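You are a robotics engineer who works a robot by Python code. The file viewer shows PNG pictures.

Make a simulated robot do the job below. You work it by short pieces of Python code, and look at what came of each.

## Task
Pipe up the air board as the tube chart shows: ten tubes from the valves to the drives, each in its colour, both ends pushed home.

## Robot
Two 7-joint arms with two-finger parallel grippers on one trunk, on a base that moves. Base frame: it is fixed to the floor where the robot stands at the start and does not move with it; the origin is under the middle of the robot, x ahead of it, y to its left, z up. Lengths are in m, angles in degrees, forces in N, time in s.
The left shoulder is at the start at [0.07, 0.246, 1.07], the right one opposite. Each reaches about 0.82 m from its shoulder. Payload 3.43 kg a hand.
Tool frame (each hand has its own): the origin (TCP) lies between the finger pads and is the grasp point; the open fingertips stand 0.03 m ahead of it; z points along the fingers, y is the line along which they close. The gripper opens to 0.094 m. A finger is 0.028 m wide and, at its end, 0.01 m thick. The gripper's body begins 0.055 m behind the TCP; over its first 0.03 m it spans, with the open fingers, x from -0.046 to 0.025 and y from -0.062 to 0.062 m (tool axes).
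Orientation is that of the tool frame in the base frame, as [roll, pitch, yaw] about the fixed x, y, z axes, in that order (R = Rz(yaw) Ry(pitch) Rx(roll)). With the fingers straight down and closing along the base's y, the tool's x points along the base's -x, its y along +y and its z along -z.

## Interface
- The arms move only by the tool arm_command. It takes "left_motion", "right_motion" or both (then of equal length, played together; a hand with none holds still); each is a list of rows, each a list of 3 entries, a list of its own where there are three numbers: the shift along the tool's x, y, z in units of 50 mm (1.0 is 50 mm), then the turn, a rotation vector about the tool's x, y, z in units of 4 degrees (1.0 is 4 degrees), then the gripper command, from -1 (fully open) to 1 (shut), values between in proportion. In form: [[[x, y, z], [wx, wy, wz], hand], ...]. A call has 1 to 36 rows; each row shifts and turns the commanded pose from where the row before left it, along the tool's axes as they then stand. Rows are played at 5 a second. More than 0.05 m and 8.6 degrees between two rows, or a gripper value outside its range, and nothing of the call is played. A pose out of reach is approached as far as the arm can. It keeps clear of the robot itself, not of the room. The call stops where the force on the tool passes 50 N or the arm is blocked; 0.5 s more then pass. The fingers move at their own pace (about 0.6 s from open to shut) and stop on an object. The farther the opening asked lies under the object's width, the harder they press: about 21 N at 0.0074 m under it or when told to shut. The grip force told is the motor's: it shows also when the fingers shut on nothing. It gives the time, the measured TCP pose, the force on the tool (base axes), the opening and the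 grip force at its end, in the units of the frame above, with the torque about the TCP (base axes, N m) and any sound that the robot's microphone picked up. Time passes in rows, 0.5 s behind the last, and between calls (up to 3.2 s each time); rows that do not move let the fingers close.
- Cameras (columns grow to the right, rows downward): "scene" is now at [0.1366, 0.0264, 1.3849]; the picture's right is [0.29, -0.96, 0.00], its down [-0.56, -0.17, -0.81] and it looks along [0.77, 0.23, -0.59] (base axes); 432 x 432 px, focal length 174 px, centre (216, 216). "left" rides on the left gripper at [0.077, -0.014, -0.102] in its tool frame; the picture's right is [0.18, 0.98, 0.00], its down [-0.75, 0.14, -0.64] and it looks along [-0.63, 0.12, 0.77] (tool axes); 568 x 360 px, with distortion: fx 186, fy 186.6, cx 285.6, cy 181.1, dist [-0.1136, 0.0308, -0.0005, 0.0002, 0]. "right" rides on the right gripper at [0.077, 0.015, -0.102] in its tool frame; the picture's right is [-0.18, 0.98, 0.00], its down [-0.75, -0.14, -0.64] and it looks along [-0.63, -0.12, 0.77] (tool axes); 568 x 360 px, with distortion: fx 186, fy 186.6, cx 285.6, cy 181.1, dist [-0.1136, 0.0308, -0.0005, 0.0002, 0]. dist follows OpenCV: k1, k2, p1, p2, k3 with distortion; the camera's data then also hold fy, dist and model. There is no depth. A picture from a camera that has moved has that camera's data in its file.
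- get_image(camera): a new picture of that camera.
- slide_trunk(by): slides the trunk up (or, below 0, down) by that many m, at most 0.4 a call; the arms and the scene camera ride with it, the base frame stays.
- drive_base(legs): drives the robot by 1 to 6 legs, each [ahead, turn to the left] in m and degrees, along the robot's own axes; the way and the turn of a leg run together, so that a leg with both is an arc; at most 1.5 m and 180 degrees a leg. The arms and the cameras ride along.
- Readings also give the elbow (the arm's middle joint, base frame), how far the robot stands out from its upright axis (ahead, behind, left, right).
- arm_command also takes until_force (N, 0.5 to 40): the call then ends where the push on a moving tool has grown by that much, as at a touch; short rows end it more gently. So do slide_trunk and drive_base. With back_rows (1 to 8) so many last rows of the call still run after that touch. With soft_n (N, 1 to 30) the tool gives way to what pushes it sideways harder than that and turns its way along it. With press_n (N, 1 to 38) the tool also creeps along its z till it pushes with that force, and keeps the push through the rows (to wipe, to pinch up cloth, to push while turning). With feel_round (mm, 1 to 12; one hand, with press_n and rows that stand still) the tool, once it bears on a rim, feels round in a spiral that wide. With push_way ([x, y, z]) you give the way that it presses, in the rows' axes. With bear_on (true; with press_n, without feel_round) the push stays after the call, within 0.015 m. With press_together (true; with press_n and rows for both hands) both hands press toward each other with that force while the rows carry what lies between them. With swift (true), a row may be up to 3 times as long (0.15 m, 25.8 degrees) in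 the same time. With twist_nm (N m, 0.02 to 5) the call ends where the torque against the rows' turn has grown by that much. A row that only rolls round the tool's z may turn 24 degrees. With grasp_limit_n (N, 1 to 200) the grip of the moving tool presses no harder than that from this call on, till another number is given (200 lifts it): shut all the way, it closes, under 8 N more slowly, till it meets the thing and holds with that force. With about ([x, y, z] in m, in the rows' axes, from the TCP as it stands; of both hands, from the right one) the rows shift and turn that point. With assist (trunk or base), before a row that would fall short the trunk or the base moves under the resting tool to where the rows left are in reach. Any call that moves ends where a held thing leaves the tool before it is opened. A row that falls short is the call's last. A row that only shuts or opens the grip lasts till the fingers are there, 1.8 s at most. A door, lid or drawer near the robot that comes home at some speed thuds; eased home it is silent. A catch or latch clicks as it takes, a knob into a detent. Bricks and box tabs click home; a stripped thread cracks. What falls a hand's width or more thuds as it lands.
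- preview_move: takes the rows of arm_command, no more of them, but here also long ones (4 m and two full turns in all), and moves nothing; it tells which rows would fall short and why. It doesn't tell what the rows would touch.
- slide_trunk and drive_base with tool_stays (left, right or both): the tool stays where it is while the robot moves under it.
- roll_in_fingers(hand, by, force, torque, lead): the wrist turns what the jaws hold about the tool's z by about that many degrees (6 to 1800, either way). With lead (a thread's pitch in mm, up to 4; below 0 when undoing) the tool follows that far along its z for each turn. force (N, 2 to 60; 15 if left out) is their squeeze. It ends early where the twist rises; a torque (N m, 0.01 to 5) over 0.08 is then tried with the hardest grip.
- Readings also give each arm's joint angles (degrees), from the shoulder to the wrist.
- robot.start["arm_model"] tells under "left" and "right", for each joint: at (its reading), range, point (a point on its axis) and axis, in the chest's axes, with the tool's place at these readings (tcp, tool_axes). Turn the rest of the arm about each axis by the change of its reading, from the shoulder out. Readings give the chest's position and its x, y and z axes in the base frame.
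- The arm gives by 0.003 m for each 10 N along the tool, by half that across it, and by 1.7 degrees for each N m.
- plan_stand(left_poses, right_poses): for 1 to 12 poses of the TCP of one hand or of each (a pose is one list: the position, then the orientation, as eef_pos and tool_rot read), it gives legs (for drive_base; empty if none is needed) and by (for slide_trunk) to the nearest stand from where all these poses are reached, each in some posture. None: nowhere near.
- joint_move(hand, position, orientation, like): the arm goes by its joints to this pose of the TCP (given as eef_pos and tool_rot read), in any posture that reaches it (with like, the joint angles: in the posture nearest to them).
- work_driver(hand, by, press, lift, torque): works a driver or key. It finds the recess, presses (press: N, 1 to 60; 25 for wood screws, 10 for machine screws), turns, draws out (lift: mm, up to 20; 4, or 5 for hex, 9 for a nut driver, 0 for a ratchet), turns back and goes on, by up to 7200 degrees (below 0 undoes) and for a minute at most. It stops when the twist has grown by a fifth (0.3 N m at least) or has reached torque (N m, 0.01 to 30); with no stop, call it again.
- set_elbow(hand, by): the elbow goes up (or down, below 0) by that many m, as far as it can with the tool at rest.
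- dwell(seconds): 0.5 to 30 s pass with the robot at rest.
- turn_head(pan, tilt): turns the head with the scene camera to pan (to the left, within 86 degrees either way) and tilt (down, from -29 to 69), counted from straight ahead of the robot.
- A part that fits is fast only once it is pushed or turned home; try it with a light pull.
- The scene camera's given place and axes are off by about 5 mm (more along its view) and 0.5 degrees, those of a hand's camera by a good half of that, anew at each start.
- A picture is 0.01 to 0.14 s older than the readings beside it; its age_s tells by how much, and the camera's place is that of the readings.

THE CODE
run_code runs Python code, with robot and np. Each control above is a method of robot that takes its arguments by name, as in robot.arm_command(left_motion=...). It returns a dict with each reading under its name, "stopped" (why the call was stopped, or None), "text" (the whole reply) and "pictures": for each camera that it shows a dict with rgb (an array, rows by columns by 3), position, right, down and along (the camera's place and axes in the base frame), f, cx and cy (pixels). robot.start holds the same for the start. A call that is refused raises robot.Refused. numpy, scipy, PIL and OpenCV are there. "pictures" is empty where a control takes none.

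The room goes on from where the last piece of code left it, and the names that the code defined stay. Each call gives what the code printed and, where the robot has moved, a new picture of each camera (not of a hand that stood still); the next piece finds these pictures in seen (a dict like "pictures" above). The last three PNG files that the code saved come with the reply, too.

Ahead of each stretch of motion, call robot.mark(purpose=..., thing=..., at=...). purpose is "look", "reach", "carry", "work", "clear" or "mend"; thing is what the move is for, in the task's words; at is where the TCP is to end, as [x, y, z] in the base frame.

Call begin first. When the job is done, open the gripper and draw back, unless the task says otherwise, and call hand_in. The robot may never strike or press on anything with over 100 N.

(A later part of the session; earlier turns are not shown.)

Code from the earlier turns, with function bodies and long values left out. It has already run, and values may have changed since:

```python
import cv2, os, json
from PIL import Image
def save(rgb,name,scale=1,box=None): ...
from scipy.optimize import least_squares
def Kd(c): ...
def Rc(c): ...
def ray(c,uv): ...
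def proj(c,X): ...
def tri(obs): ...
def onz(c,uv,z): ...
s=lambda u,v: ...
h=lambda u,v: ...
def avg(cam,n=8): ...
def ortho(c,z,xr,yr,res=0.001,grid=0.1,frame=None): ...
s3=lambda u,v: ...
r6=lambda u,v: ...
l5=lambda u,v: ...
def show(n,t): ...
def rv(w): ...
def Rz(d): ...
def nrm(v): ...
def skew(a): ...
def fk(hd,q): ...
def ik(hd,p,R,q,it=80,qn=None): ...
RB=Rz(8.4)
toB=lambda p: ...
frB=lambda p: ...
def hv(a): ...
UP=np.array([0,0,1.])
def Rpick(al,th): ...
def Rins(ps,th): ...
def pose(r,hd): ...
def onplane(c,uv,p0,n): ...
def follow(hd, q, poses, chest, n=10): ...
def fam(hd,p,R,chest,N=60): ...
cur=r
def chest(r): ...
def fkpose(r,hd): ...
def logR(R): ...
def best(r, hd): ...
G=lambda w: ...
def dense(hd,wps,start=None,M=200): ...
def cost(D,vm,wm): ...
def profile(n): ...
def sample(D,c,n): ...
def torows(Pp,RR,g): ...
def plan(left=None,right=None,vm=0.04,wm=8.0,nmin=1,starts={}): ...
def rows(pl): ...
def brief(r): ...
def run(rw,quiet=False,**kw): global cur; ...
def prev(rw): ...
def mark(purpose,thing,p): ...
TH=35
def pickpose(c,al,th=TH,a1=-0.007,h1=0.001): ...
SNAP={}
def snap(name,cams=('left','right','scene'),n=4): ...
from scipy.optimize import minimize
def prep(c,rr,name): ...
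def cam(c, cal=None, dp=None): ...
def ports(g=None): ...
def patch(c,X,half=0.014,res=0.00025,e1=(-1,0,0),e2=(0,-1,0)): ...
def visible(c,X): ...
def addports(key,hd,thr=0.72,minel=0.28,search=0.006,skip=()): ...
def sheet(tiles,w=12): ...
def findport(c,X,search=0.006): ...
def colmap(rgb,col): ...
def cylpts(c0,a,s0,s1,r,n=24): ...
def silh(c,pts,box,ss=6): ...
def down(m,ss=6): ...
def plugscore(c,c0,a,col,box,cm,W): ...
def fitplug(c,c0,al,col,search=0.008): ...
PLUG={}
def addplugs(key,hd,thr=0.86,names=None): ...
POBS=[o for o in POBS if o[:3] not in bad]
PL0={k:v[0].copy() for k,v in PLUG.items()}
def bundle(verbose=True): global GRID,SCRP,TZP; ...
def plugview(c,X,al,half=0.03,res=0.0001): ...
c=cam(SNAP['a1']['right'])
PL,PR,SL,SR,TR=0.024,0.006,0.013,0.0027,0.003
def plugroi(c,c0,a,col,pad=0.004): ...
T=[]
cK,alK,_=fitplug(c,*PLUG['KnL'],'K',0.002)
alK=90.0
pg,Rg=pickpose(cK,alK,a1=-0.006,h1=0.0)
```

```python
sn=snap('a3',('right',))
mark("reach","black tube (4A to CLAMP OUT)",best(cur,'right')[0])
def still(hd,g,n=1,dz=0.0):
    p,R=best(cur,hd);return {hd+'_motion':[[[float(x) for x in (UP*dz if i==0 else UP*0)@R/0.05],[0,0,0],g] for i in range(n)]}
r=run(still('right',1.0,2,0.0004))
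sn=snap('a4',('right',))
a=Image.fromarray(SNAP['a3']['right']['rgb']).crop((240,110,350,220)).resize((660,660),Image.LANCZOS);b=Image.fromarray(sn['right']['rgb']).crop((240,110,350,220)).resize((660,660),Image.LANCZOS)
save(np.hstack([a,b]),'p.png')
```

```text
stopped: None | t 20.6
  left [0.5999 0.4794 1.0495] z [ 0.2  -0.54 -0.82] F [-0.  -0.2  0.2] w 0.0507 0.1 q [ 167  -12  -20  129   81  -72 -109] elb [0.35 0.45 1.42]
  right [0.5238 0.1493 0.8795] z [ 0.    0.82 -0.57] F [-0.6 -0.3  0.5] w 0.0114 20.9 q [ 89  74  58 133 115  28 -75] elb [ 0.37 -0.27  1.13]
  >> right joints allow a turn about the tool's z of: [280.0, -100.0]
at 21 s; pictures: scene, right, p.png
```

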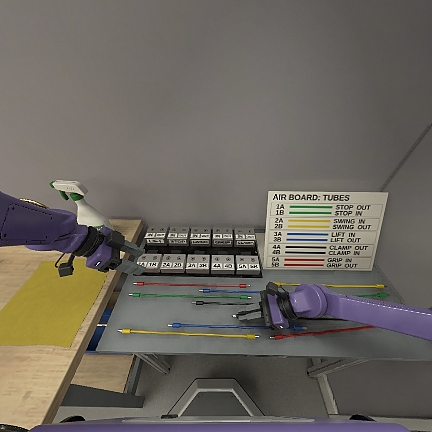

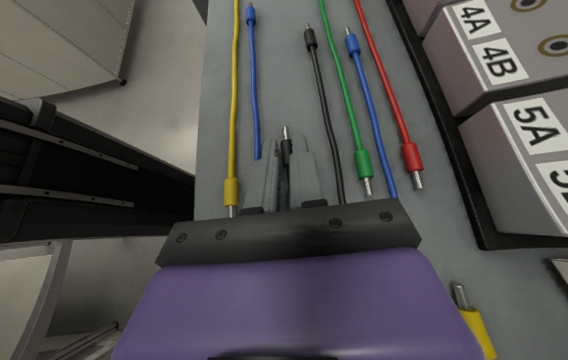

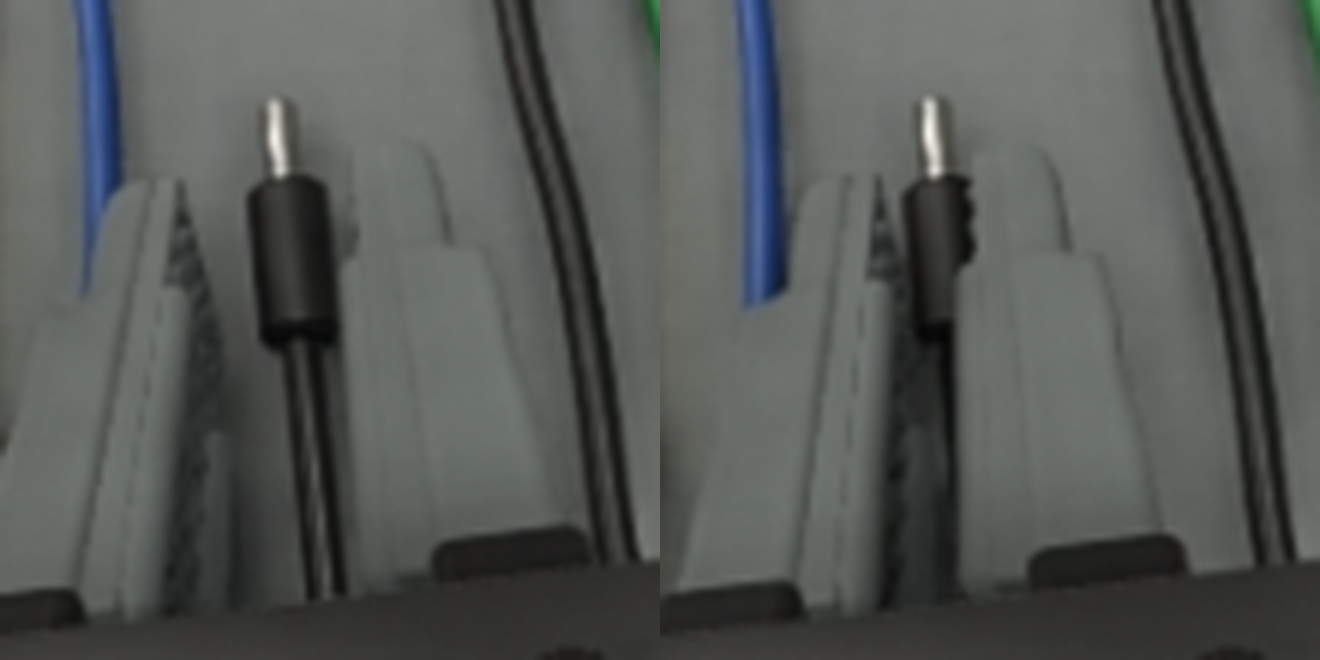

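```python
p,R=best(cur,'right')
INH={'right':((np.r_[cK[:2],TZP]-p)@R,hv(alK)@R)};print(INH)
p1=np.array([0.55,0.16,1.08])
rw=rows(plan(right=[(p+[0,0,0.04],R,None),(p1,Rpick(90,45),None)],vm=0.03));prev(rw)
mark("carry","black tube (4A to CLAMP OUT)",p1)
r=run(rw)
sn=snap('a5')
save(sn['scene']['rgb'],'s.png',5,(150,170,410,360));save(sn['left']['rgb'],'l.png',4,(80,60,360,280));save(sn['right']['rgb'],'r.png',6,(240,110,350,220))
```

```text
{'right': (array([-0.0047, -0.0004,  0.0301]), array([ 0.5733, -0.0012,  0.8193]))}
9 rows; every row is in reach
stopped: None | t 22.9
  left [0.5998 0.4793 1.0496] z [ 0.2  -0.54 -0.82] F [-0.5  1.2 -0.4] w 0.0507 0.1 q [ 167  -12  -20  129   81  -72 -109] elb [0.35 0.45 1.42]
  right [0.549  0.1604 1.0821] z [ 0.    0.71 -0.71] F [ 1.1  0.1 -0.2] w 0.0114 20.5 q [120  70  73 135 112  60 -50] elb [ 0.38 -0.26  1.2 ]
  >> right joints allow a turn about the tool's z of: [250.0, -120.0]
at 23 s; pictures: scene, right, s.png, l.png, r.png
```

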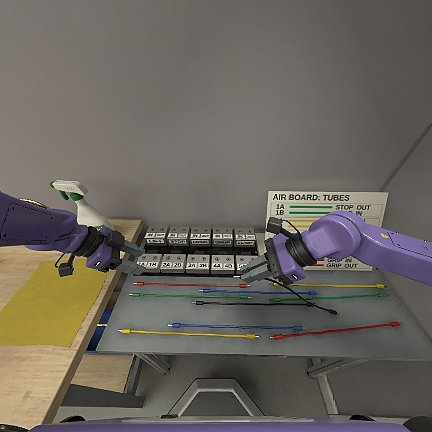

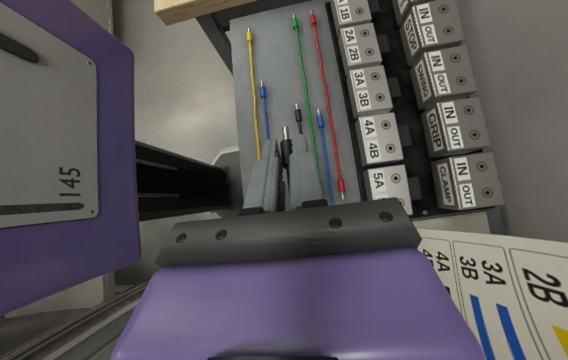

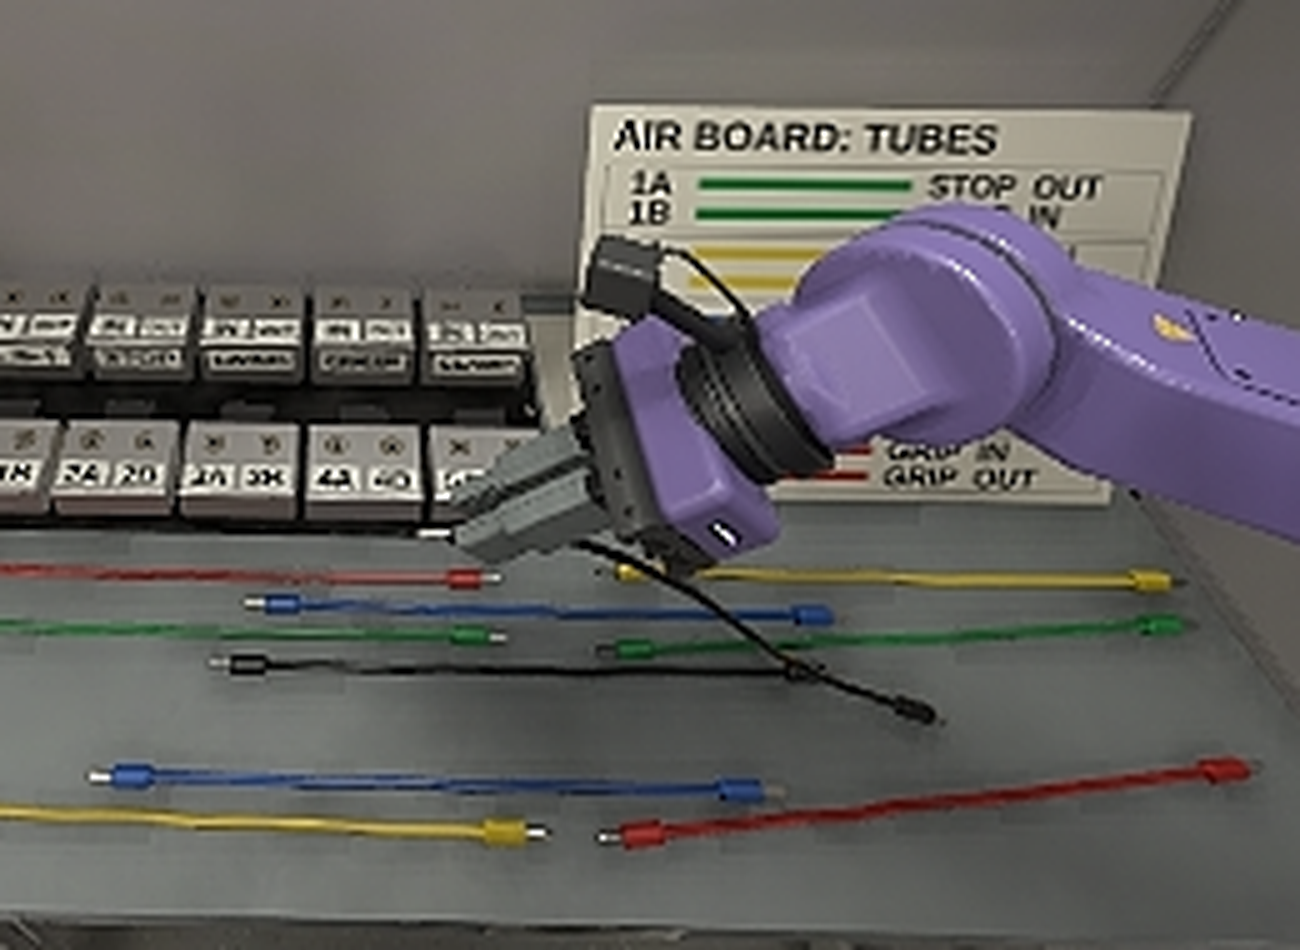

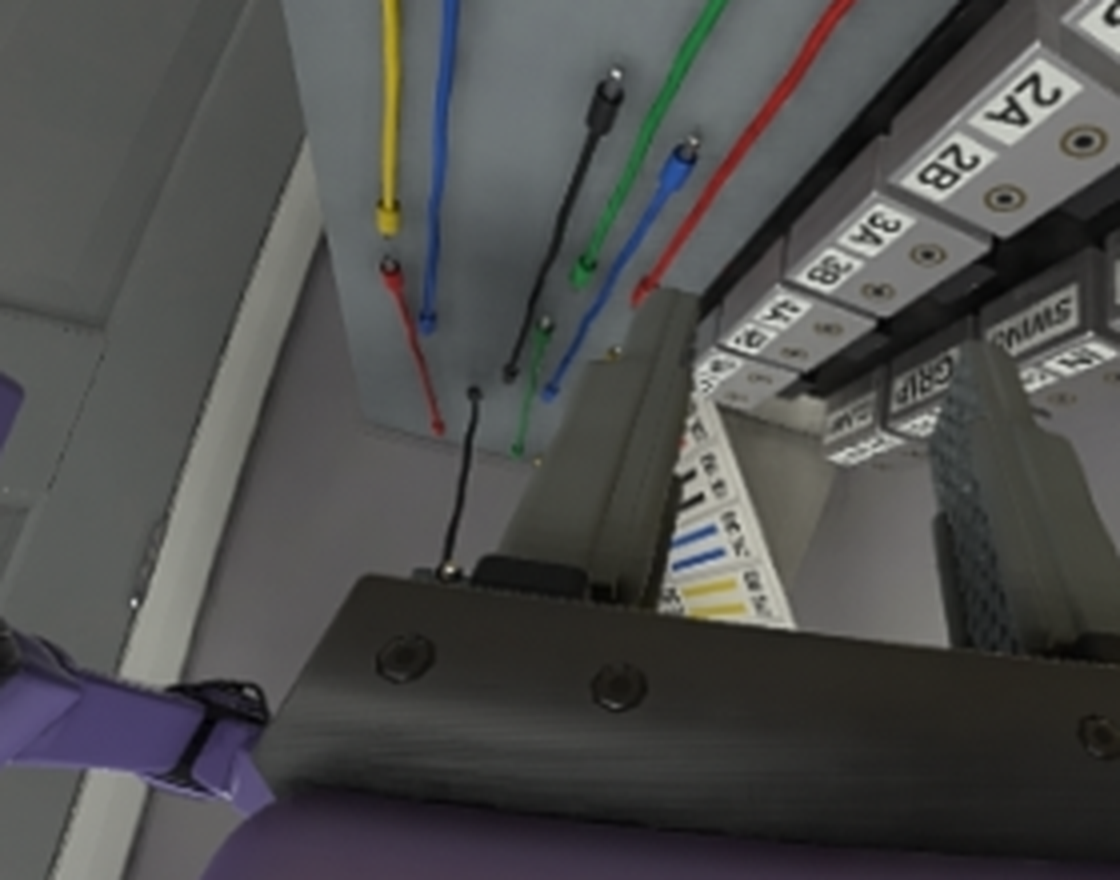

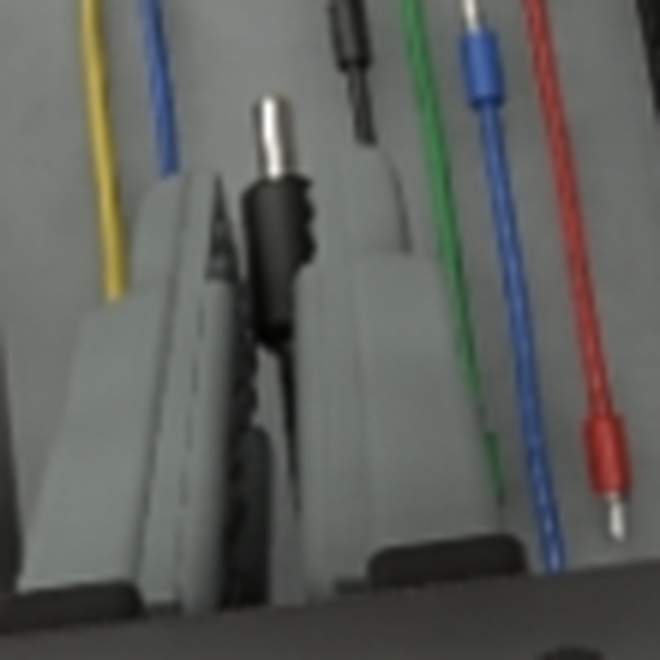

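```python
def addplugs(key,hd,thr=0.9,names=None,maxd=0.62,search=0.006):
    c=cam(SNAP[key][hd]);tiles=[]
    for k,(X,al) in PLUG.items():
        d=c['position']-X
        if (names and k not in names) or not visible(c,X) or d[2]/np.linalg.norm(d)<0.55 or np.linalg.norm(d)>maxd: continue
        Y,al2,sc=fitplug(c,X,al,k[0],search)
        if sc>thr:
            POBS.append((key,hd,k,proj(c,Y)));t=patch(c,Y,0.028,0.0005).copy();cv2.rectangle(t,(56-24,56-12),(56+24,56+12),(255,0,255),1);cv2.putText(t,'%s %s%s %.2f'%(k,key,hd[0],sc),(2,12),0,0.4,(255,255,0),1);tiles.append(t)
    return tiles
old=[o[:3] for o in POBS];POBS=[];T=[]
for key in ('s0','s2','a1'):
    for hd in ('left','right'): addplugs(key,hd,names=[o[2] for o in old if o[:2]==(key,hd)]+['x'],search=0.002)
T+=addplugs('s2','scene',maxd=1.0,search=0.010,thr=0.85)
T+=addplugs('a3','right',names=['YnR','GlR','RfR','KnL'],search=0.002)
T+=addplugs('a5','right',names=['YnL','GlL','RfL','RfR','BfL','BnL'],search=0.002)
T+=addports('a5','right',minel=0.42,thr=0.85,search=0.003)
save(sheet(T),'p.png')
```

```text
a5 right 1B [-2.  -1.5] 0.96 | a5 right 2A [-2.  -1.2] 0.96 | a5 right 2B [-1.8 -1. ] 0.97 | a5 right 3A [-1.8 -0.7] 0.97 | a5 right 3B [-1.8 -0.5] 0.97 | a5 right 4A [-1.8 -0.3] 0.98 | a5 right 4B [-1.5 -0.3] 0.98 | a5 right 5A [-1.5 -0.3] 0.97 | a5 right STOP IN [-2.5 -2. ] 0.89 | a5 right STOP OUT [-2.5 -1.7] 0.91 | a5 right SWING IN [-2.5 -1.5] 0.92 | a5 right SWING OUT [-2.2 -1. ] 0.94 | a5 right GRIP IN [-2.  -0.8] 0.95 | a5 right GRIP OUT [-2.  -0.5] 0.95 | a5 right CLAMP IN [-2.  -0.5] 0.95 | a5 right CLAMP OUT [-1.8 -0.3] 0.95 |
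at 23 s; pictures: p.png
```

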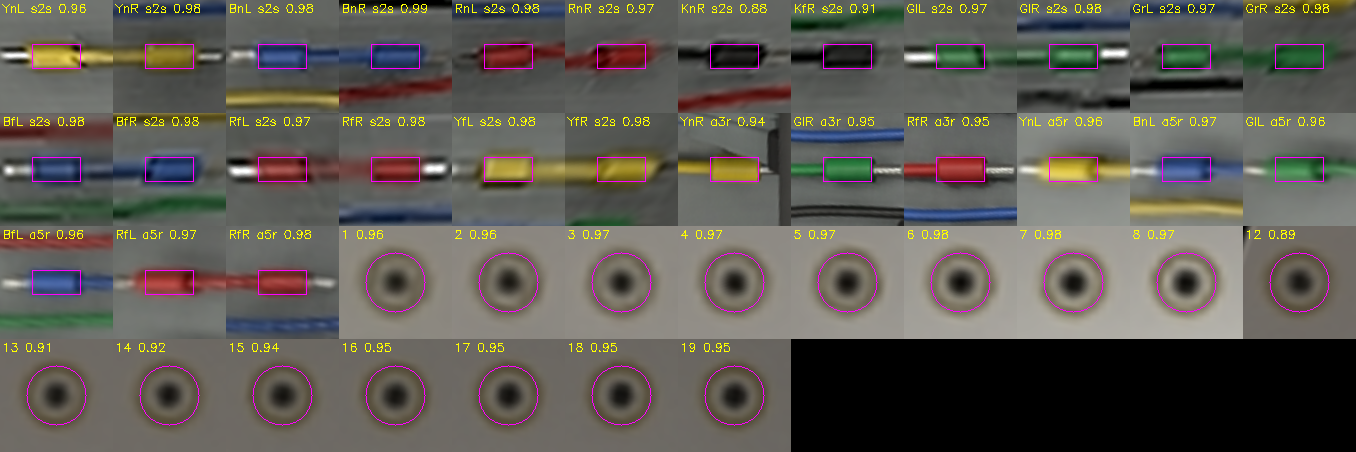

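```python
bundle()
for k in PLUG: PLUG[k][0]=np.r_[PL0[k][:2],TZP]
cs,cl,cr=[cam(SNAP['a5'][k]) for k in ('scene','left','right')]
sx=lambda u,v:(u/5+150-.5,v/5+170-.5);lx=lambda u,v:(u/4+80-.5,v/4+60-.5)
X,e=tri([(cs,sx(914,711)),(cl,lx(474,393))]);print('far plug',X,e)
p,R=best(cur,'right');c1=p+R@INH['right'][0];a1=R@INH['right'][1];print('held',c1,a1)
n=nrm(np.cross(X-c1,UP))
for uv in ((420,534),(585,545),(620,558),(660,583),(700,610),(740,638),(780,660),(820,677),(860,692),(897,705),(932,717),(942,722)):
    print(onplane(cs,sx(*uv),c1,n))
```

```text
rms [0.07, 0.24, 0.18]
left [ 1.2 -0.   0.9] [ 0.07  0.09 -0.06] sd [0.5 0.4 0.7] [0.08 0.07 0.06]
right [ 1.8 -1.1 -3.3] [ 0.06 -0.17 -0.29] sd [0.5 0.4 0.6] [0.06 0.06 0.06]
scene [ 2.4 -1.8 -0.8] [-0.08  0.16  0.17] sd [3.3 3.2 2. ] [0.31 0.24 0.17]
grid [ 0.7128  0.5291  0.8901  0.8427  0.5281  0.91   -0.0069  0.0941  0.042 ] sd [0.0005 0.0004 0.0005 0.0006 0.0005 0.0006 0.0012 0.0001 0.0001]
screws [ 0.0254 -0.0659  0.0384  0.021 ] plug z 0.8585463278317224 0.0005289408734484819
dp mm {'a1l': [-0.0, -0.0, -0.4], 'a1r': [-0.6, -0.0, -0.3], 'a3r': [0.1, 0.1, 0.2], 'a5r': [0.4, -0.1, 0.1], 's0l': [0.3, -0.0, 0.1], 's0r': [0.3, 0.1, 0.3], 's2l': [-0.2, 0.2, -0.1], 's2r': [-0.3, -0.2, 0.0]}
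far plug [ 0.5379 -0.1214  0.8614] [array([0. , 0.1]), array([0.1, 0.1])]
held [0.5486 0.1783 1.0574] [-0.0014  0.9847 -0.1745]
[0.5495 0.2037 1.0523]
[0.5466 0.1211 1.049 ]
[0.5459 0.1013 1.0377]
[0.5449 0.0753 1.0135]
[0.5439 0.0467 0.9853]
[0.5428 0.0154 0.9534]
[ 0.5417 -0.0158  0.9271]
[ 0.5406 -0.0466  0.9062]
[ 0.5395 -0.0777  0.8872]
[ 0.5384 -0.1071  0.8702]
[ 0.5374 -0.1358  0.8541]
[ 0.5371 -0.1454  0.8468]
at 23 s; pictures: none, as the robot has not moved
```

```python
p1=np.array([0.58,0.27,1.27])
rw=rows(plan(right=[(np.array([0.545,0.16,1.22]),Rpick(90,40),None),(p1,Rpick(90,38),None)],vm=0.025));prev(rw)
mark("carry","black tube (4A to CLAMP OUT)",p1)
r=run(rw)
a=robot.get_image(camera='left')['pictures']['left']
sn=snap('a6')
save(sn['scene']['rgb'],'s.png',4,(130,100,430,360));save(sn['left']['rgb'],'l.png',4,(80,60,360,280))
```

```text
13 rows; every row is in reach
stopped: None | t 26.5
  left [0.5999 0.4793 1.0494] z [ 0.19 -0.54 -0.82] F [ 0.1 -0.4 -0.4] w 0.0507 0.2 q [ 167  -12  -20  129   81  -72 -109] elb [0.35 0.45 1.42]
  right [0.5794 0.2685 1.2677] z [-0.    0.79 -0.61] F [-0.2  0.3 -0.8] w 0.0114 21.2 q [129  44  87 109 128  63 -42] elb [ 0.45 -0.18  1.29]
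  >> right joints allow a turn about the tool's z of: [230.0, -130.0]
at 29 s; pictures: scene, right, s.png, l.png
```

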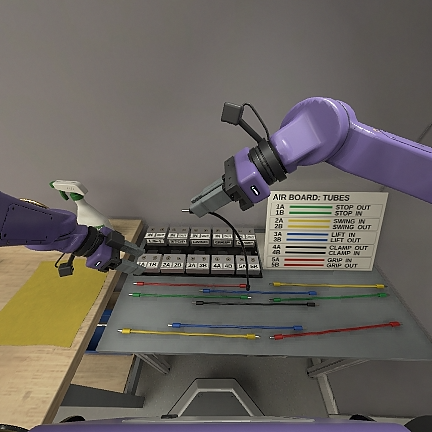

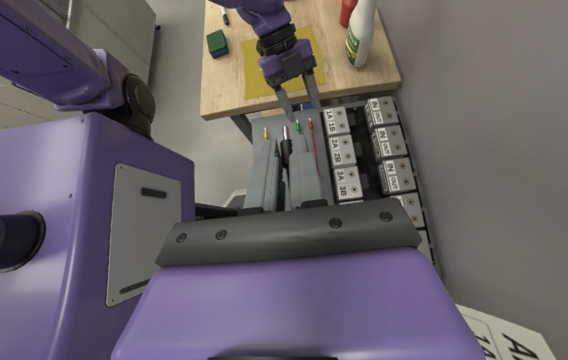

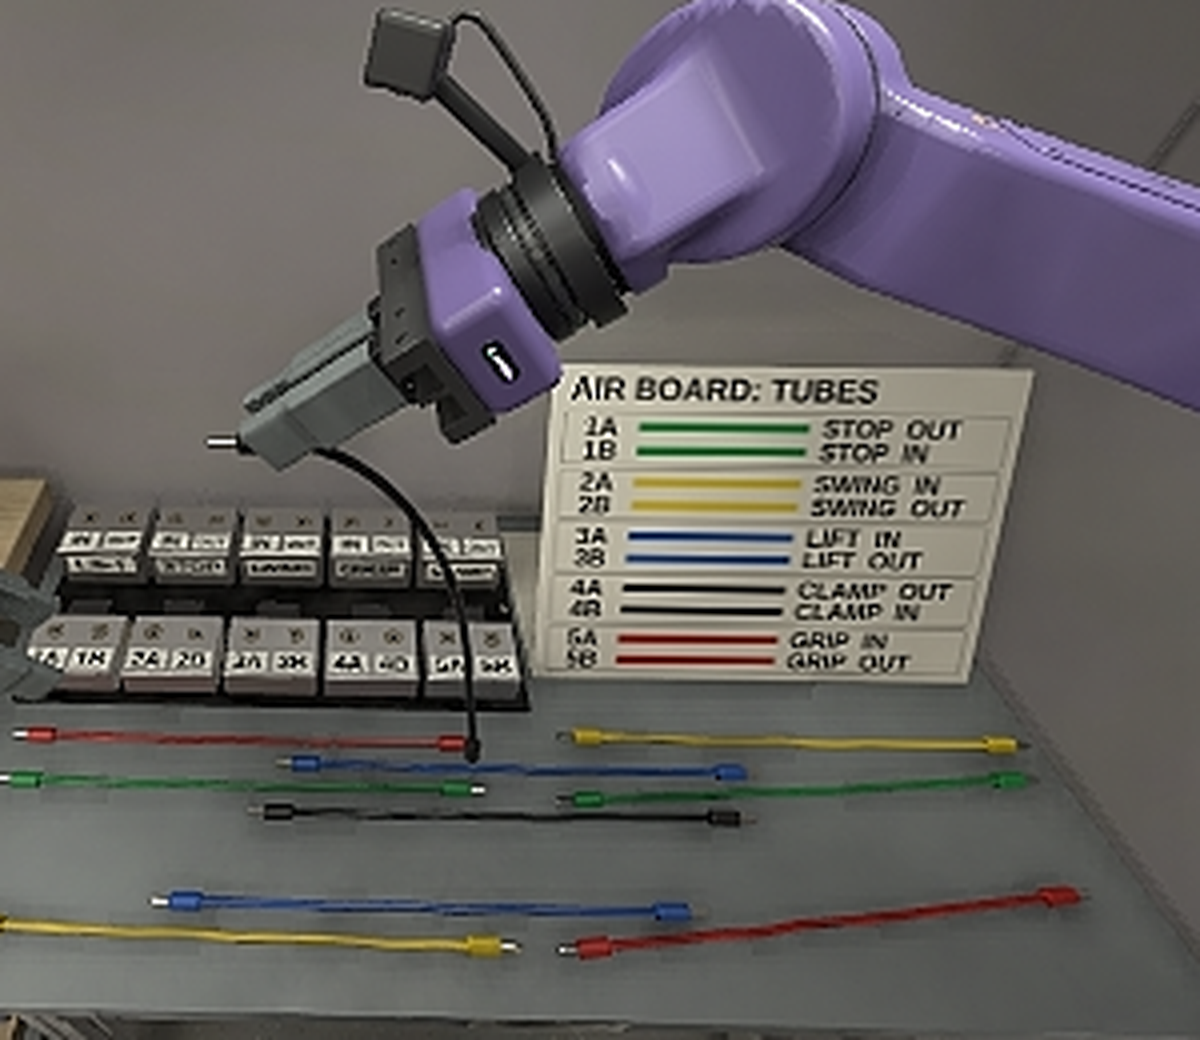

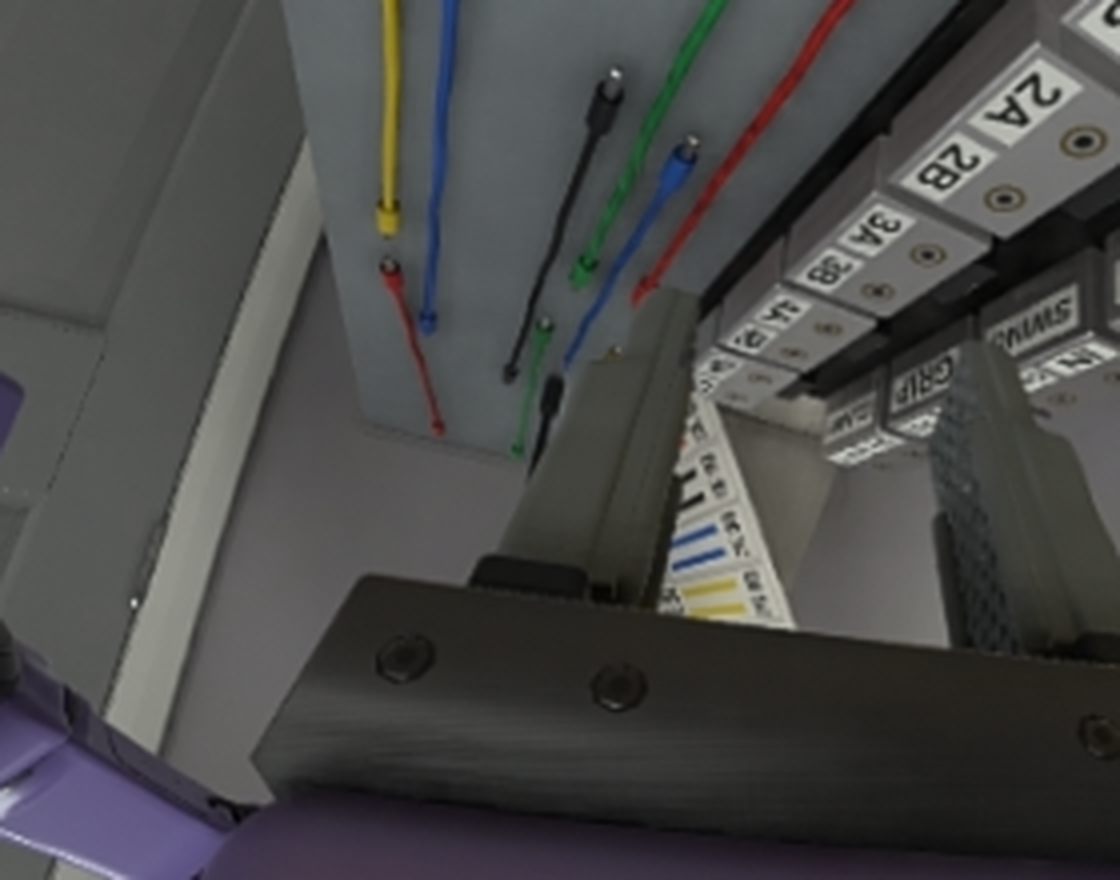

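```python
cs,cl,cr=[cam(SNAP['a6'][k]) for k in ('scene','left','right')]
sx=lambda u,v:(u/4+130-.5,v/4+100-.5)
X,e=tri([(cs,sx(472,748)),(cl,lx(552,393))]);print('far plug',X,e)
p,R=best(cur,'right');c1=p+R@INH['right'][0];a1=R@INH['right'][1];print('held',c1,a1,'offset',X-c1)
n=nrm(np.cross(X-c1,UP))
pts=np.array([onplane(cs,sx(*uv),c1,n) for uv in ((320,452),(350,462),(380,480),(410,513),(435,552),(455,597),(466,650),(471,700),(472,748))]);print(pts)
LT=0.343
def hang2d(Lb,mp,th0,N=24):
    ds=LT/N;th=np.full(N+1,th0)
    def E(t):
        t=np.r_[th0,t];z=np.cumsum(np.sin((t[1:]+t[:-1])/2))*ds
        return 0.5*Lb**3*np.sum(np.diff(t)**2)/ds+np.sum(z-np.sin((t[1:]+t[:-1])/2)*ds/2)*ds+mp*(z[-1]+0.014*np.sin(t[-1]))
    o=minimize(lambda t:1e3*E(t),np.linspace(th0,-1.4,N));t=np.r_[th0,o.x];m=(t[1:]+t[:-1])/2
    xy=np.c_[np.r_[0,np.cumsum(np.cos(m))*ds],np.r_[0,np.cumsum(np.sin(m))*ds]]
    xy=np.r_[xy,[xy[-1]+0.012*np.array([np.cos(t[-1]),np.sin(t[-1])])]]+0.012*np.array([np.cos(th0),np.sin(th0)])
    return xy,t[-1]
d2=np.c_[np.linalg.norm((pts-c1)[:,:2],axis=1),(pts-c1)[:,2]]
from scipy.spatial import cKDTree
for mp in (0.0,0.05,0.1,0.2,0.4):
    def f(x):
        xy,te=hang2d(x[0],mp,np.radians(x[1]*100));dd=np.array([np.interp(np.linspace(0,len(xy)-1,2000),np.arange(len(xy)),xy[:,k]) for k in (0,1)]).T
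        return np.r_[cKDTree(dd).query(d2[:-1])[0],xy[-1]-d2[-1]]
    o=least_squares(f,[0.1,0.03],diff_step=0.02);print(mp,o.x,np.abs(o.fun).max(),np.degrees(hang2d(o.x[0],mp,np.radians(o.x[1]*100))[1]))
```

```text
far plug [0.5813 0.1508 0.9358] [array([ 0. , -0.2]), array([-0.2, -0.2])]
held [0.5789 0.2894 1.2455] [-0.0041  0.9987 -0.0513] offset [ 0.0025 -0.1385 -0.3098]
[[0.5794 0.2605 1.2375]
 [0.5796 0.246  1.231 ]
 [0.5799 0.231  1.2189]
 [0.5802 0.2146 1.1952]
 [0.5805 0.1989 1.1642]
 [0.5807 0.1836 1.1238]
 [0.581  0.1707 1.0684]
 [0.5812 0.1601 1.0061]
 [0.5813 0.1507 0.9343]]
0.0 [ 0.1155 -0.0341] 0.0031854172908049564 -81.61061200188526
0.05 [ 0.1297 -0.0796] 0.0017290802442858078 -82.52566935182053
0.1 [ 0.1388 -0.0856] 0.0020859626233317805 -83.34450243321349
0.2 [ 0.1547 -0.099 ] 0.0023338008804653122 -84.02825510910772
0.4 [ 0.1792 -0.112 ] 0.002509778991768911 -84.55572099679436
at 29 s; pictures: none, as the robot has not moved
```

```python
def Raxis(a,ps,th=TH):
    a=nrm(a);n=hv(ps);n=nrm(n-a*(n@a));t=np.radians(th)
    z=np.cos(t)*a-np.sin(t)*n;x=np.sin(t)*a+np.cos(t)*n
    return np.c_[x,np.cross(z,x),z]
CL=np.array([-0.0014,0,0.0278])
Xh=X.copy();ah=nrm([0.002,-0.13,-0.99])
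Rh=Raxis(ah,125);ph=Xh-Rh@CL
rw=rows(plan(left=[(ph-0.04*Rh[:,2],Rh,G(0.04))],vm=0.035));prev(rw)
mark("reach","black tube's free end",ph)
r=run(rw)
sn=snap('a7')
save(sn['scene']['rgb'],'s.png',4,(100,100,400,360));save(sn['left']['rgb'],'l.png',6,(210,60,380,230))
```

```text
11 rows; left hand would fall short: row 3, 4, 5, 6, 7, 8, 9, 10, 11 (row 3: the arm would meet the robot's body; short by 0.022 m and 1.0 degrees; another posture of the arm reaches the last pose; with assist the robot looks for a place from which the rows are in reach)
stopped: None | t 30.3
  left [0.5915 0.4222 1.0357] z [ 0.22 -0.55 -0.81] F [-0.2  0.   0.1] w 0.0475 0.0 q [ 170  -18  -11  134   92  -69 -109] elb [0.33 0.41 1.42]
  right [0.5799 0.2694 1.2677] z [-0.    0.79 -0.61] F [ 0.4  0.4 -0.7] w 0.0114 20.9 q [129  44  87 109 128  63 -42] elb [ 0.45 -0.18  1.29]
  >> left hand out of reach, approached as far as the arm can: row 3 (row 3: the arm would meet the robot's body; short by 0.019 m and 1.0 degrees)
  >> left joints allow a turn about the tool's z of: [20.0, -280.0]
at 30 s; pictures: scene, left, s.png, l.png
```

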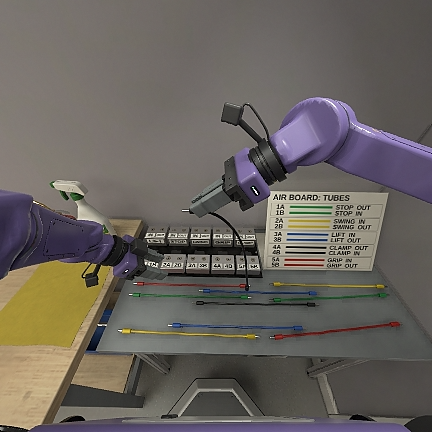

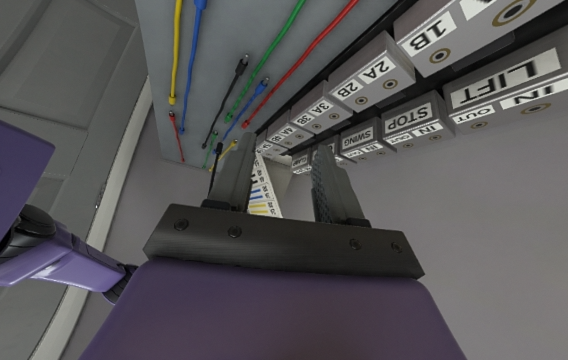

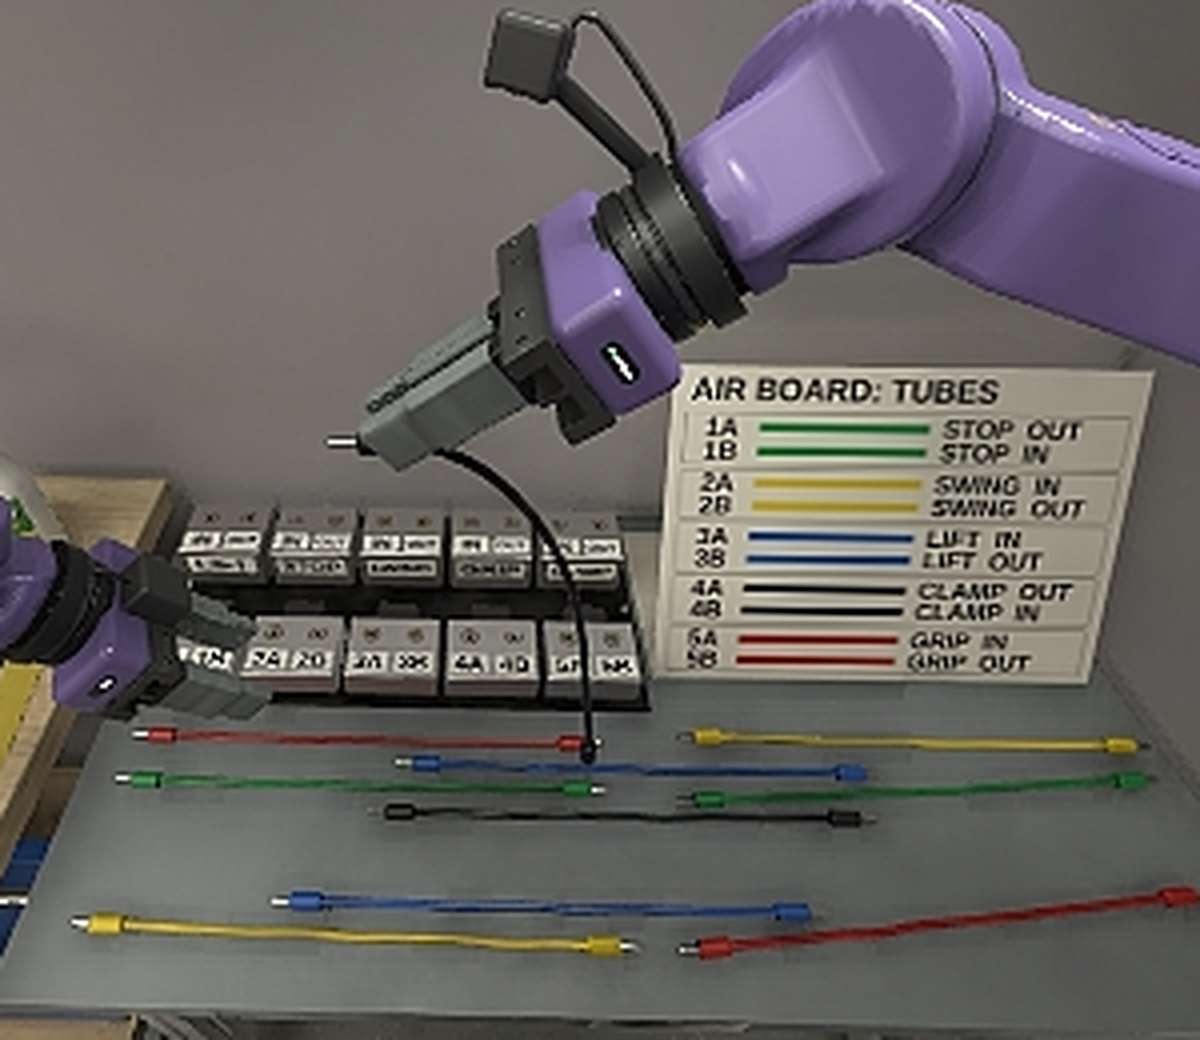

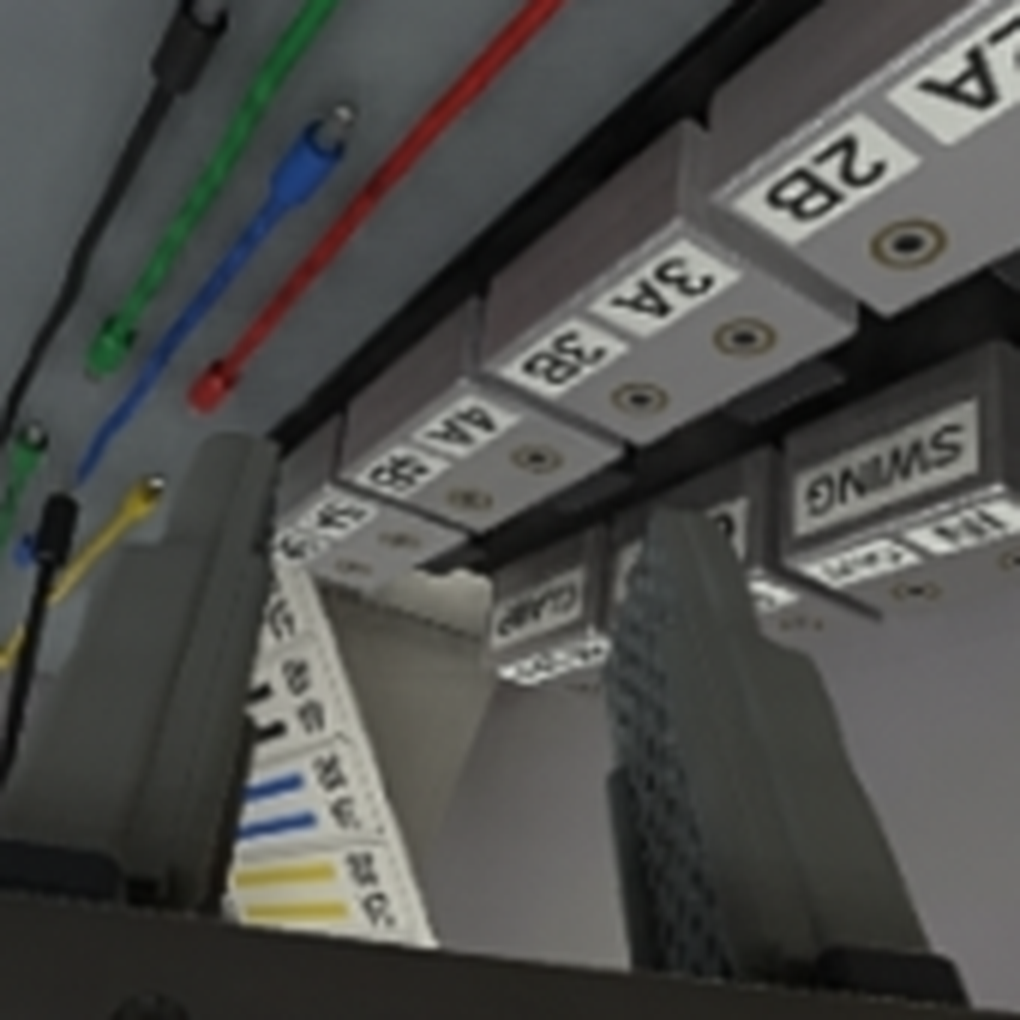

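```python
def chestB():
    c,Rch=chest(cur);return toB(c),RB.T@Rch
def selfmotion(hd,p,R,q,step=0.08,N=40,sg=1):
    c,Rch=chestB();pl,Rl=(p-c)@Rch,Rch.T@R;q,e=ik(hd,pl,Rl,q,200);out=[];prevn=None
    for i in range(N):
        pp,RR,pts,axs=fk(hd,q);out.append((q.copy(),c+Rch@pts[3],e))
        J=np.r_[np.cross(axs,pp-pts).T,axs.T];n=np.linalg.svd(J)[2][-1]
        n=n*(np.sign(n@prevn) if prevn is not None else sg*np.sign(n[2]));prevn=n
        q,e=ik(hd,pl,Rl,q+step*n)
    return out
p,R=best(cur,'left');ql=np.radians(cur['left_joint angles'])
o=selfmotion('left',p,R,ql,0.15,24)
for q,e_,err in o[::2]: print(np.degrees(q).round(),e_.round(2),round(err,4))
for nm,pp,RR in (('grasp',ph,Rh),('CLAMP OUT',ports()[19]+[0,0.017,0.035],Rins(120,35)),('LIFT IN',ports()[10]+[-0.01,0.01,0.035],Rins(150,35))):
    print(nm)
    for t in [t for t in fam('left',pp,RR,(0.19,0.243,1.1475,1.1),50) if t[0][5]<0][::3]: print('  ',*t)
```

```text
[ 168.  -21.  -13.  134.   95.  -73. -109.] [0.34 0.39 1.41] 0.0023
[ 168.  -21.  -13.  134.   95.  -73. -109.] [0.34 0.39 1.41] 0.0023
[ 168.  -21.  -13.  134.   95.  -73. -109.] [0.34 0.39 1.41] 0.0023
[ 168.  -21.  -13.  134.   95.  -73. -109.] [0.34 0.39 1.41] 0.0023
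[ 168.  -21.  -13.  134.   95.  -73. -109.] [0.34 0.39 1.41] 0.0023
[ 168.  -21.  -13.  134.   95.  -73. -109.] [0.34 0.39 1.41] 0.0023
[ 168.  -21.  -13.  134.   95.  -73. -109.] [0.34 0.39 1.41] 0.0023
[ 168.  -21.  -13.  134.   95.  -73. -109.] [0.34 0.39 1.41] 0.0023
[ 168.  -21.  -13.  134.   95.  -73. -109.] [0.34 0.39 1.41] 0.0023
[ 168.  -21.  -13.  134.   95.  -73. -109.] [0.34 0.39 1.41] 0.0023
[ 168.  -21.  -13.  134.   95.  -73. -109.] [0.34 0.39 1.41] 0.0023
[ 168.  -21.  -13.  134.   95.  -73. -109.] [0.34 0.39 1.41] 0.0023
grasp
   [  18.    2.  135.  127. -119. -116.   43.] [0.36 0.48 0.88]
   [  54.   26.  110.  127. -110.  -88.   61.] [0.48 0.59 1.  ]
   [  91.   28.   80.  127. -110.  -60.   73.] [0.52 0.61 1.15]
   [ 161.  -21.   37.  127.  140.  -25. -135.] [0.37 0.37 1.39]
   [ 161.  -21.   37.  127.  140.  -25. -135.] [0.37 0.37 1.39]
CLAMP OUT
   [  62.  -15.  145.   47. -116.  -87.    1.] [0.51 0.4  1.04]
   [  64.  -12.  137.   47. -109.  -84.    3.] [0.52 0.42 1.05]
   [ 73.  -5. 115.  47. -91. -74.   4.] [0.53 0.44 1.08]
   [ 92.  -4.  74.  47. -54. -54.  -2.] [0.54 0.45 1.15]
   [103. -10.  49.  47. -21. -44. -15.] [0.53 0.42 1.19]
   [111. -20.  23.  47.  22. -41. -35.] [0.52 0.38 1.22]
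LIFT IN
   [  47.  -18. -145.   87. -146. -123.  -14.] [0.48 0.42 0.97]
   [ 52.  49. 136.  87. -88. -80.  16.] [0.43 0.7  1.04]
   [ 77.  57. 100.  87. -78. -63.  14.] [0.43 0.72 1.11]
   [ -63.  131. -137.   87.  -54.  -37.    1.] [0.44 0.7  1.22]
   [ -64.  130. -134.   87.  -56.  -39.    2.] [0.44 0.7  1.22]
   [121. -19. -37.  87. 111. -62. -81.] [0.51 0.42 1.27]
   [132.  18.   2.  87.  38. -26. -66.] [0.48 0.58 1.31]
at 30 s; pictures: none, as the robot has not moved
```

```python
o=selfmotion('left',p,R,ql,0.15,44,sg=-1)
for q,e_,err in o[::2]: print(np.degrees(q).round(),e_.round(2),round(err,4))
ch=(0.19,0.243,1.1475,1.1)
for k in (6,10,14,18,22,26,30):
    print('from',o[k][1].round(2))
    for q,e,w,el in follow('left',o[k][0],[(ph-0.04*Rh[:,2],Rh),(ph,Rh),(ports()[19]+[0,0.017,0.035],Rins(120,35))],ch,20): print('    ',np.degrees(q).round(),round(w,4),el.round(2))
```

```text
[ 168.  -21.  -13.  134.   95.  -73. -109.] [0.34 0.39 1.41] 0.0023
[ 168.  -21.  -13.  134.   95.  -73. -109.] [0.34 0.39 1.41] 0.0023
[ 168.  -21.  -13.  134.   95.  -73. -109.] [0.34 0.39 1.41] 0.0023
[ 168.  -21.  -13.  134.   95.  -73. -109.] [0.34 0.39 1.41] 0.0023
[ 168.  -21.  -13.  134.   95.  -73. -109.] [0.34 0.39 1.41] 0.0023
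[ 168.  -21.  -13.  134.   95.  -73. -109.] [0.34 0.39 1.41] 0.0023
[ 168.  -21.  -13.  134.   95.  -73. -109.] [0.34 0.39 1.41] 0.0023
[ 168.  -21.  -13.  134.   95.  -73. -109.] [0.34 0.39 1.41] 0.0023
[ 168.  -21.  -13.  134.   95.  -73. -109.] [0.34 0.39 1.41] 0.0023
[ 168.  -21.  -13.  134.   95.  -73. -109.] [0.34 0.39 1.41] 0.0023
[ 168.  -21.  -13.  134.   95.  -73. -109.] [0.34 0.39 1.41] 0.0023
[ 168.  -21.  -13.  134.   95.  -73. -109.] [0.34 0.39 1.41] 0.0023
[ 168.  -21.  -13.  134.   95.  -73. -109.] [0.34 0.39 1.41] 0.0023
[ 168.  -21.  -13.  134.   95.  -73. -109.] [0.34 0.39 1.41] 0.0023
[ 168.  -21.  -13.  134.   95.  -73. -109.] [0.34 0.39 1.41] 0.0023
[ 168.  -21.  -13.  134.   95.  -73. -109.] [0.34 0.39 1.41] 0.0023
[ 168.  -21.  -13.  134.   95.  -73. -109.] [0.34 0.39 1.41] 0.0023
[ 168.  -21.  -13.  134.   95.  -73. -109.] [0.34 0.39 1.41] 0.0023
[ 168.  -21.  -13.  134.   95.  -73. -109.] [0.34 0.39 1.41] 0.0023
[ 168.  -21.  -13.  134.   95.  -73. -109.] [0.34 0.39 1.41] 0.0023
[ 168.  -21.  -13.  134.   95.  -73. -109.] [0.34 0.39 1.41] 0.0023
[ 168.  -21.  -13.  134.   95.  -73. -109.] [0.34 0.39 1.41] 0.0023
from [0.34 0.39 1.41]
     [ 168.  -17.   37.  133.  131.  -25. -125.] 0.0224 [0.34 0.39 1.41]
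     [ 161.  -21.   37.  127.  140.  -25. -135.] 0.0001 [0.37 0.37 1.39]
     [ 108.   -1.   51.   66.   98.   28. -170.] 0.0626 [0.54 0.47 1.22]
from [0.34 0.39 1.41]
     [ 168.  -17.   37.  133.  131.  -25. -125.] 0.0224 [0.34 0.39 1.41]
     [ 161.  -21.   37.  127.  140.  -25. -135.] 0.0001 [0.37 0.37 1.39]
     [ 108.   -1.   51.   66.   98.   28. -170.] 0.0626 [0.54 0.47 1.22]
from [0.34 0.39 1.41]
     [ 168.  -17.   37.  133.  131.  -25. -125.] 0.0224 [0.34 0.39 1.41]
     [ 161.  -21.   37.  127.  140.  -25. -135.] 0.0001 [0.37 0.37 1.39]
     [ 108.   -1.   51.   66.   98.   28. -170.] 0.0626 [0.54 0.47 1.22]
from [0.34 0.39 1.41]
     [ 168.  -17.   37.  133.  131.  -25. -125.] 0.0224 [0.34 0.39 1.41]
     [ 161.  -21.   37.  127.  140.  -25. -135.] 0.0001 [0.37 0.37 1.39]
     [ 108.   -1.   51.   66.   98.   28. -170.] 0.0626 [0.54 0.47 1.22]
from [0.34 0.39 1.41]
     [ 168.  -17.   37.  133.  131.  -25. -125.] 0.0224 [0.34 0.39 1.41]
     [ 161.  -21.   37.  127.  140.  -25. -135.] 0.0001 [0.37 0.37 1.39]
     [ 108.   -1.   51.   66.   98.   28. -170.] 0.0626 [0.54 0.47 1.22]
from [0.34 0.39 1.41]
     [ 168.  -17.   37.  133.  131.  -25. -125.] 0.0224 [0.34 0.39 1.41]
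     [ 161.  -21.   37.  127.  140.  -25. -135.] 0.0001 [0.37 0.37 1.39]
     [ 108.   -1.   51.   66.   98.   28. -170.] 0.0626 [0.54 0.47 1.22]
from [0.34 0.39 1.41]
     [ 168.  -17.   37.  133.  131.  -25. -125.] 0.0224 [0.34 0.39 1.41]
     [ 161.  -21.   37.  127.  140.  -25. -135.] 0.0001 [0.37 0.37 1.39]
     [ 108.   -1.   51.   66.   98.   28. -170.] 0.0626 [0.54 0.47 1.22]
at 30 s; pictures: none, as the robot has not moved
```

```python
def ikfree(hd,p,R,q,it=60):
    q=np.array(q,float)
    for k in range(it):
        pp,RR,pts,axs=fk(hd,q);e=np.r_[p-pp,0.2*logR(R@RR.T)]
        if np.linalg.norm(e)<5e-5: break
        J=np.r_[np.cross(axs,pp-pts).T,0.2*axs.T];dq=J.T@np.linalg.solve(J@J.T+1e-5*np.eye(6),e);q+=dq*min(1,0.2/np.abs(dq).max())
    return q,np.linalg.norm(e)
def selfmotion(hd,p,R,q,step=0.08,N=40,sg=1):
    c,Rch=chestB();pl,Rl=(p-c)@Rch,Rch.T@R;q,e=ikfree(hd,pl,Rl,q,200);out=[];prevn=None
    for i in range(N):
        pp,RR,pts,axs=fk(hd,q);out.append((q.copy(),c+Rch@pts[3],e))
        J=np.r_[np.cross(axs,pp-pts).T,axs.T];n=np.linalg.svd(J)[2][-1]
        n=n*(np.sign(n@prevn) if prevn is not None else sg*np.sign(n[1]));prevn=n
        q,e=ikfree(hd,pl,Rl,q+step*n)
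    return out
for pp,RR in ((p,R),(np.array([0.62,0.35,0.97]),Rins(120,35)),(np.array([0.66,0.42,1.0]),Rins(120,35))):
    print(pp)
    for q,e_,err in selfmotion('left',pp,RR,ql,0.15,36)[::3]: print('  ',np.degrees(q).round(),e_.round(2),round(err,4))
```

```text
[0.5915 0.4222 1.0357]
   [ 170.  -18.  -11.  135.   92.  -69. -109.] [0.33 0.41 1.42] 0.0
   [ 172.   -4.   -7.  135.   76.  -55. -107.] [0.32 0.47 1.43] 0.0
   [ 173.    9.   -4.  135.   59.  -43. -100.] [0.32 0.54 1.43] 0.0
   [174.  19.  -1. 135.  40. -36. -89.] [0.31 0.59 1.42] 0.0
   [174.  29.   2. 135.  21. -33. -75.] [0.31 0.63 1.4 ] 0.0
   [173.  37.   4. 134.   3. -32. -59.] [0.31 0.66 1.38] 0.0
   [172.  45.   7. 134. -15. -34. -43.] [0.31 0.7  1.35] 0.0
   [169.  55.  12. 134. -31. -40. -27.] [0.31 0.73 1.31] 0.0
   [163.  66.  20. 134. -43. -49. -14.] [0.31 0.75 1.26] 0.0
   [150.  75.  35. 134. -49. -58.  -6.] [0.32 0.77 1.22] 0.0
   [133.  79.  53. 135. -52. -63.  -2.] [0.32 0.77 1.19] 0.0
   [116.  80.  71. 135. -54. -67.   1.] [0.32 0.77 1.17] 0.0
[0.62 0.35 0.97]
   [ 161.  -24.    3.  131.  108.  -52. -114.] [0.37 0.38 1.39] 0.0
   [ 159.   -9.    7.  131.   96.  -37. -119.] [0.38 0.45 1.41] 0.0
   [ 157.    5.   12.  131.   80.  -23. -118.] [0.39 0.51 1.41] 0.0
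   [ 155.   14.   15.  131.   61.  -14. -108.] [0.4  0.56 1.4 ] 0.0
   [154.  18.  17. 131.  41. -10. -93.] [0.4  0.58 1.39] 0.0
   [153.  21.  18. 131.  22.  -9. -76.] [0.4  0.59 1.38] 0.0
   [152.  24.  19. 131.   3.  -8. -58.] [0.4  0.6  1.37] 0.0
   [151.  26.  20. 131. -15.  -8. -41.] [0.41 0.61 1.37] 0.0
   [150.  29.  22. 131. -34. -10. -23.] [0.41 0.62 1.36] 0.0
   [148.  33.  24. 131. -52. -13.  -6.] [0.41 0.64 1.35] 0.0
   [143.  41.  30. 131. -67. -21.   9.] [0.41 0.67 1.32] 0.0
   [133.  51.  41. 131. -76. -33.  18.] [0.41 0.71 1.27] 0.0
[0.66 0.42 1.  ]
   [ 156.  -19.  -11.  123.   97.  -61. -108.] [0.39 0.41 1.39] 0.0
   [ 158.   -5.   -5.  123.   81.  -47. -107.] [0.39 0.47 1.41] 0.0
   [ 159.    7.   -0.  123.   63.  -36. -102.] [0.38 0.53 1.41] 0.0
   [159.  17.   4. 123.  44. -29. -90.] [0.38 0.58 1.4 ] 0.0
   [158.  24.   7. 123.  24. -25. -76.] [0.38 0.61 1.39] 0.0
   [157.  31.  10. 123.   5. -24. -61.] [0.38 0.64 1.37] 0.0
   [155.  37.  14. 123. -13. -25. -45.] [0.38 0.66 1.35] 0.0
   [152.  45.  19. 123. -31. -29. -29.] [0.38 0.69 1.33] 0.0
   [146.  53.  27. 123. -46. -36. -14.] [0.37 0.72 1.29] 0.0
   [136.  62.  41. 123. -56. -46.  -4.] [0.37 0.74 1.24] 0.0
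   [121.  67.  57. 123. -61. -54.   2.] [0.37 0.75 1.21] 0.0
   [105.  70.  75. 123. -64. -61.   5.] [0.37 0.76 1.17] 0.0
at 30 s; pictures: none, as the robot has not moved
```

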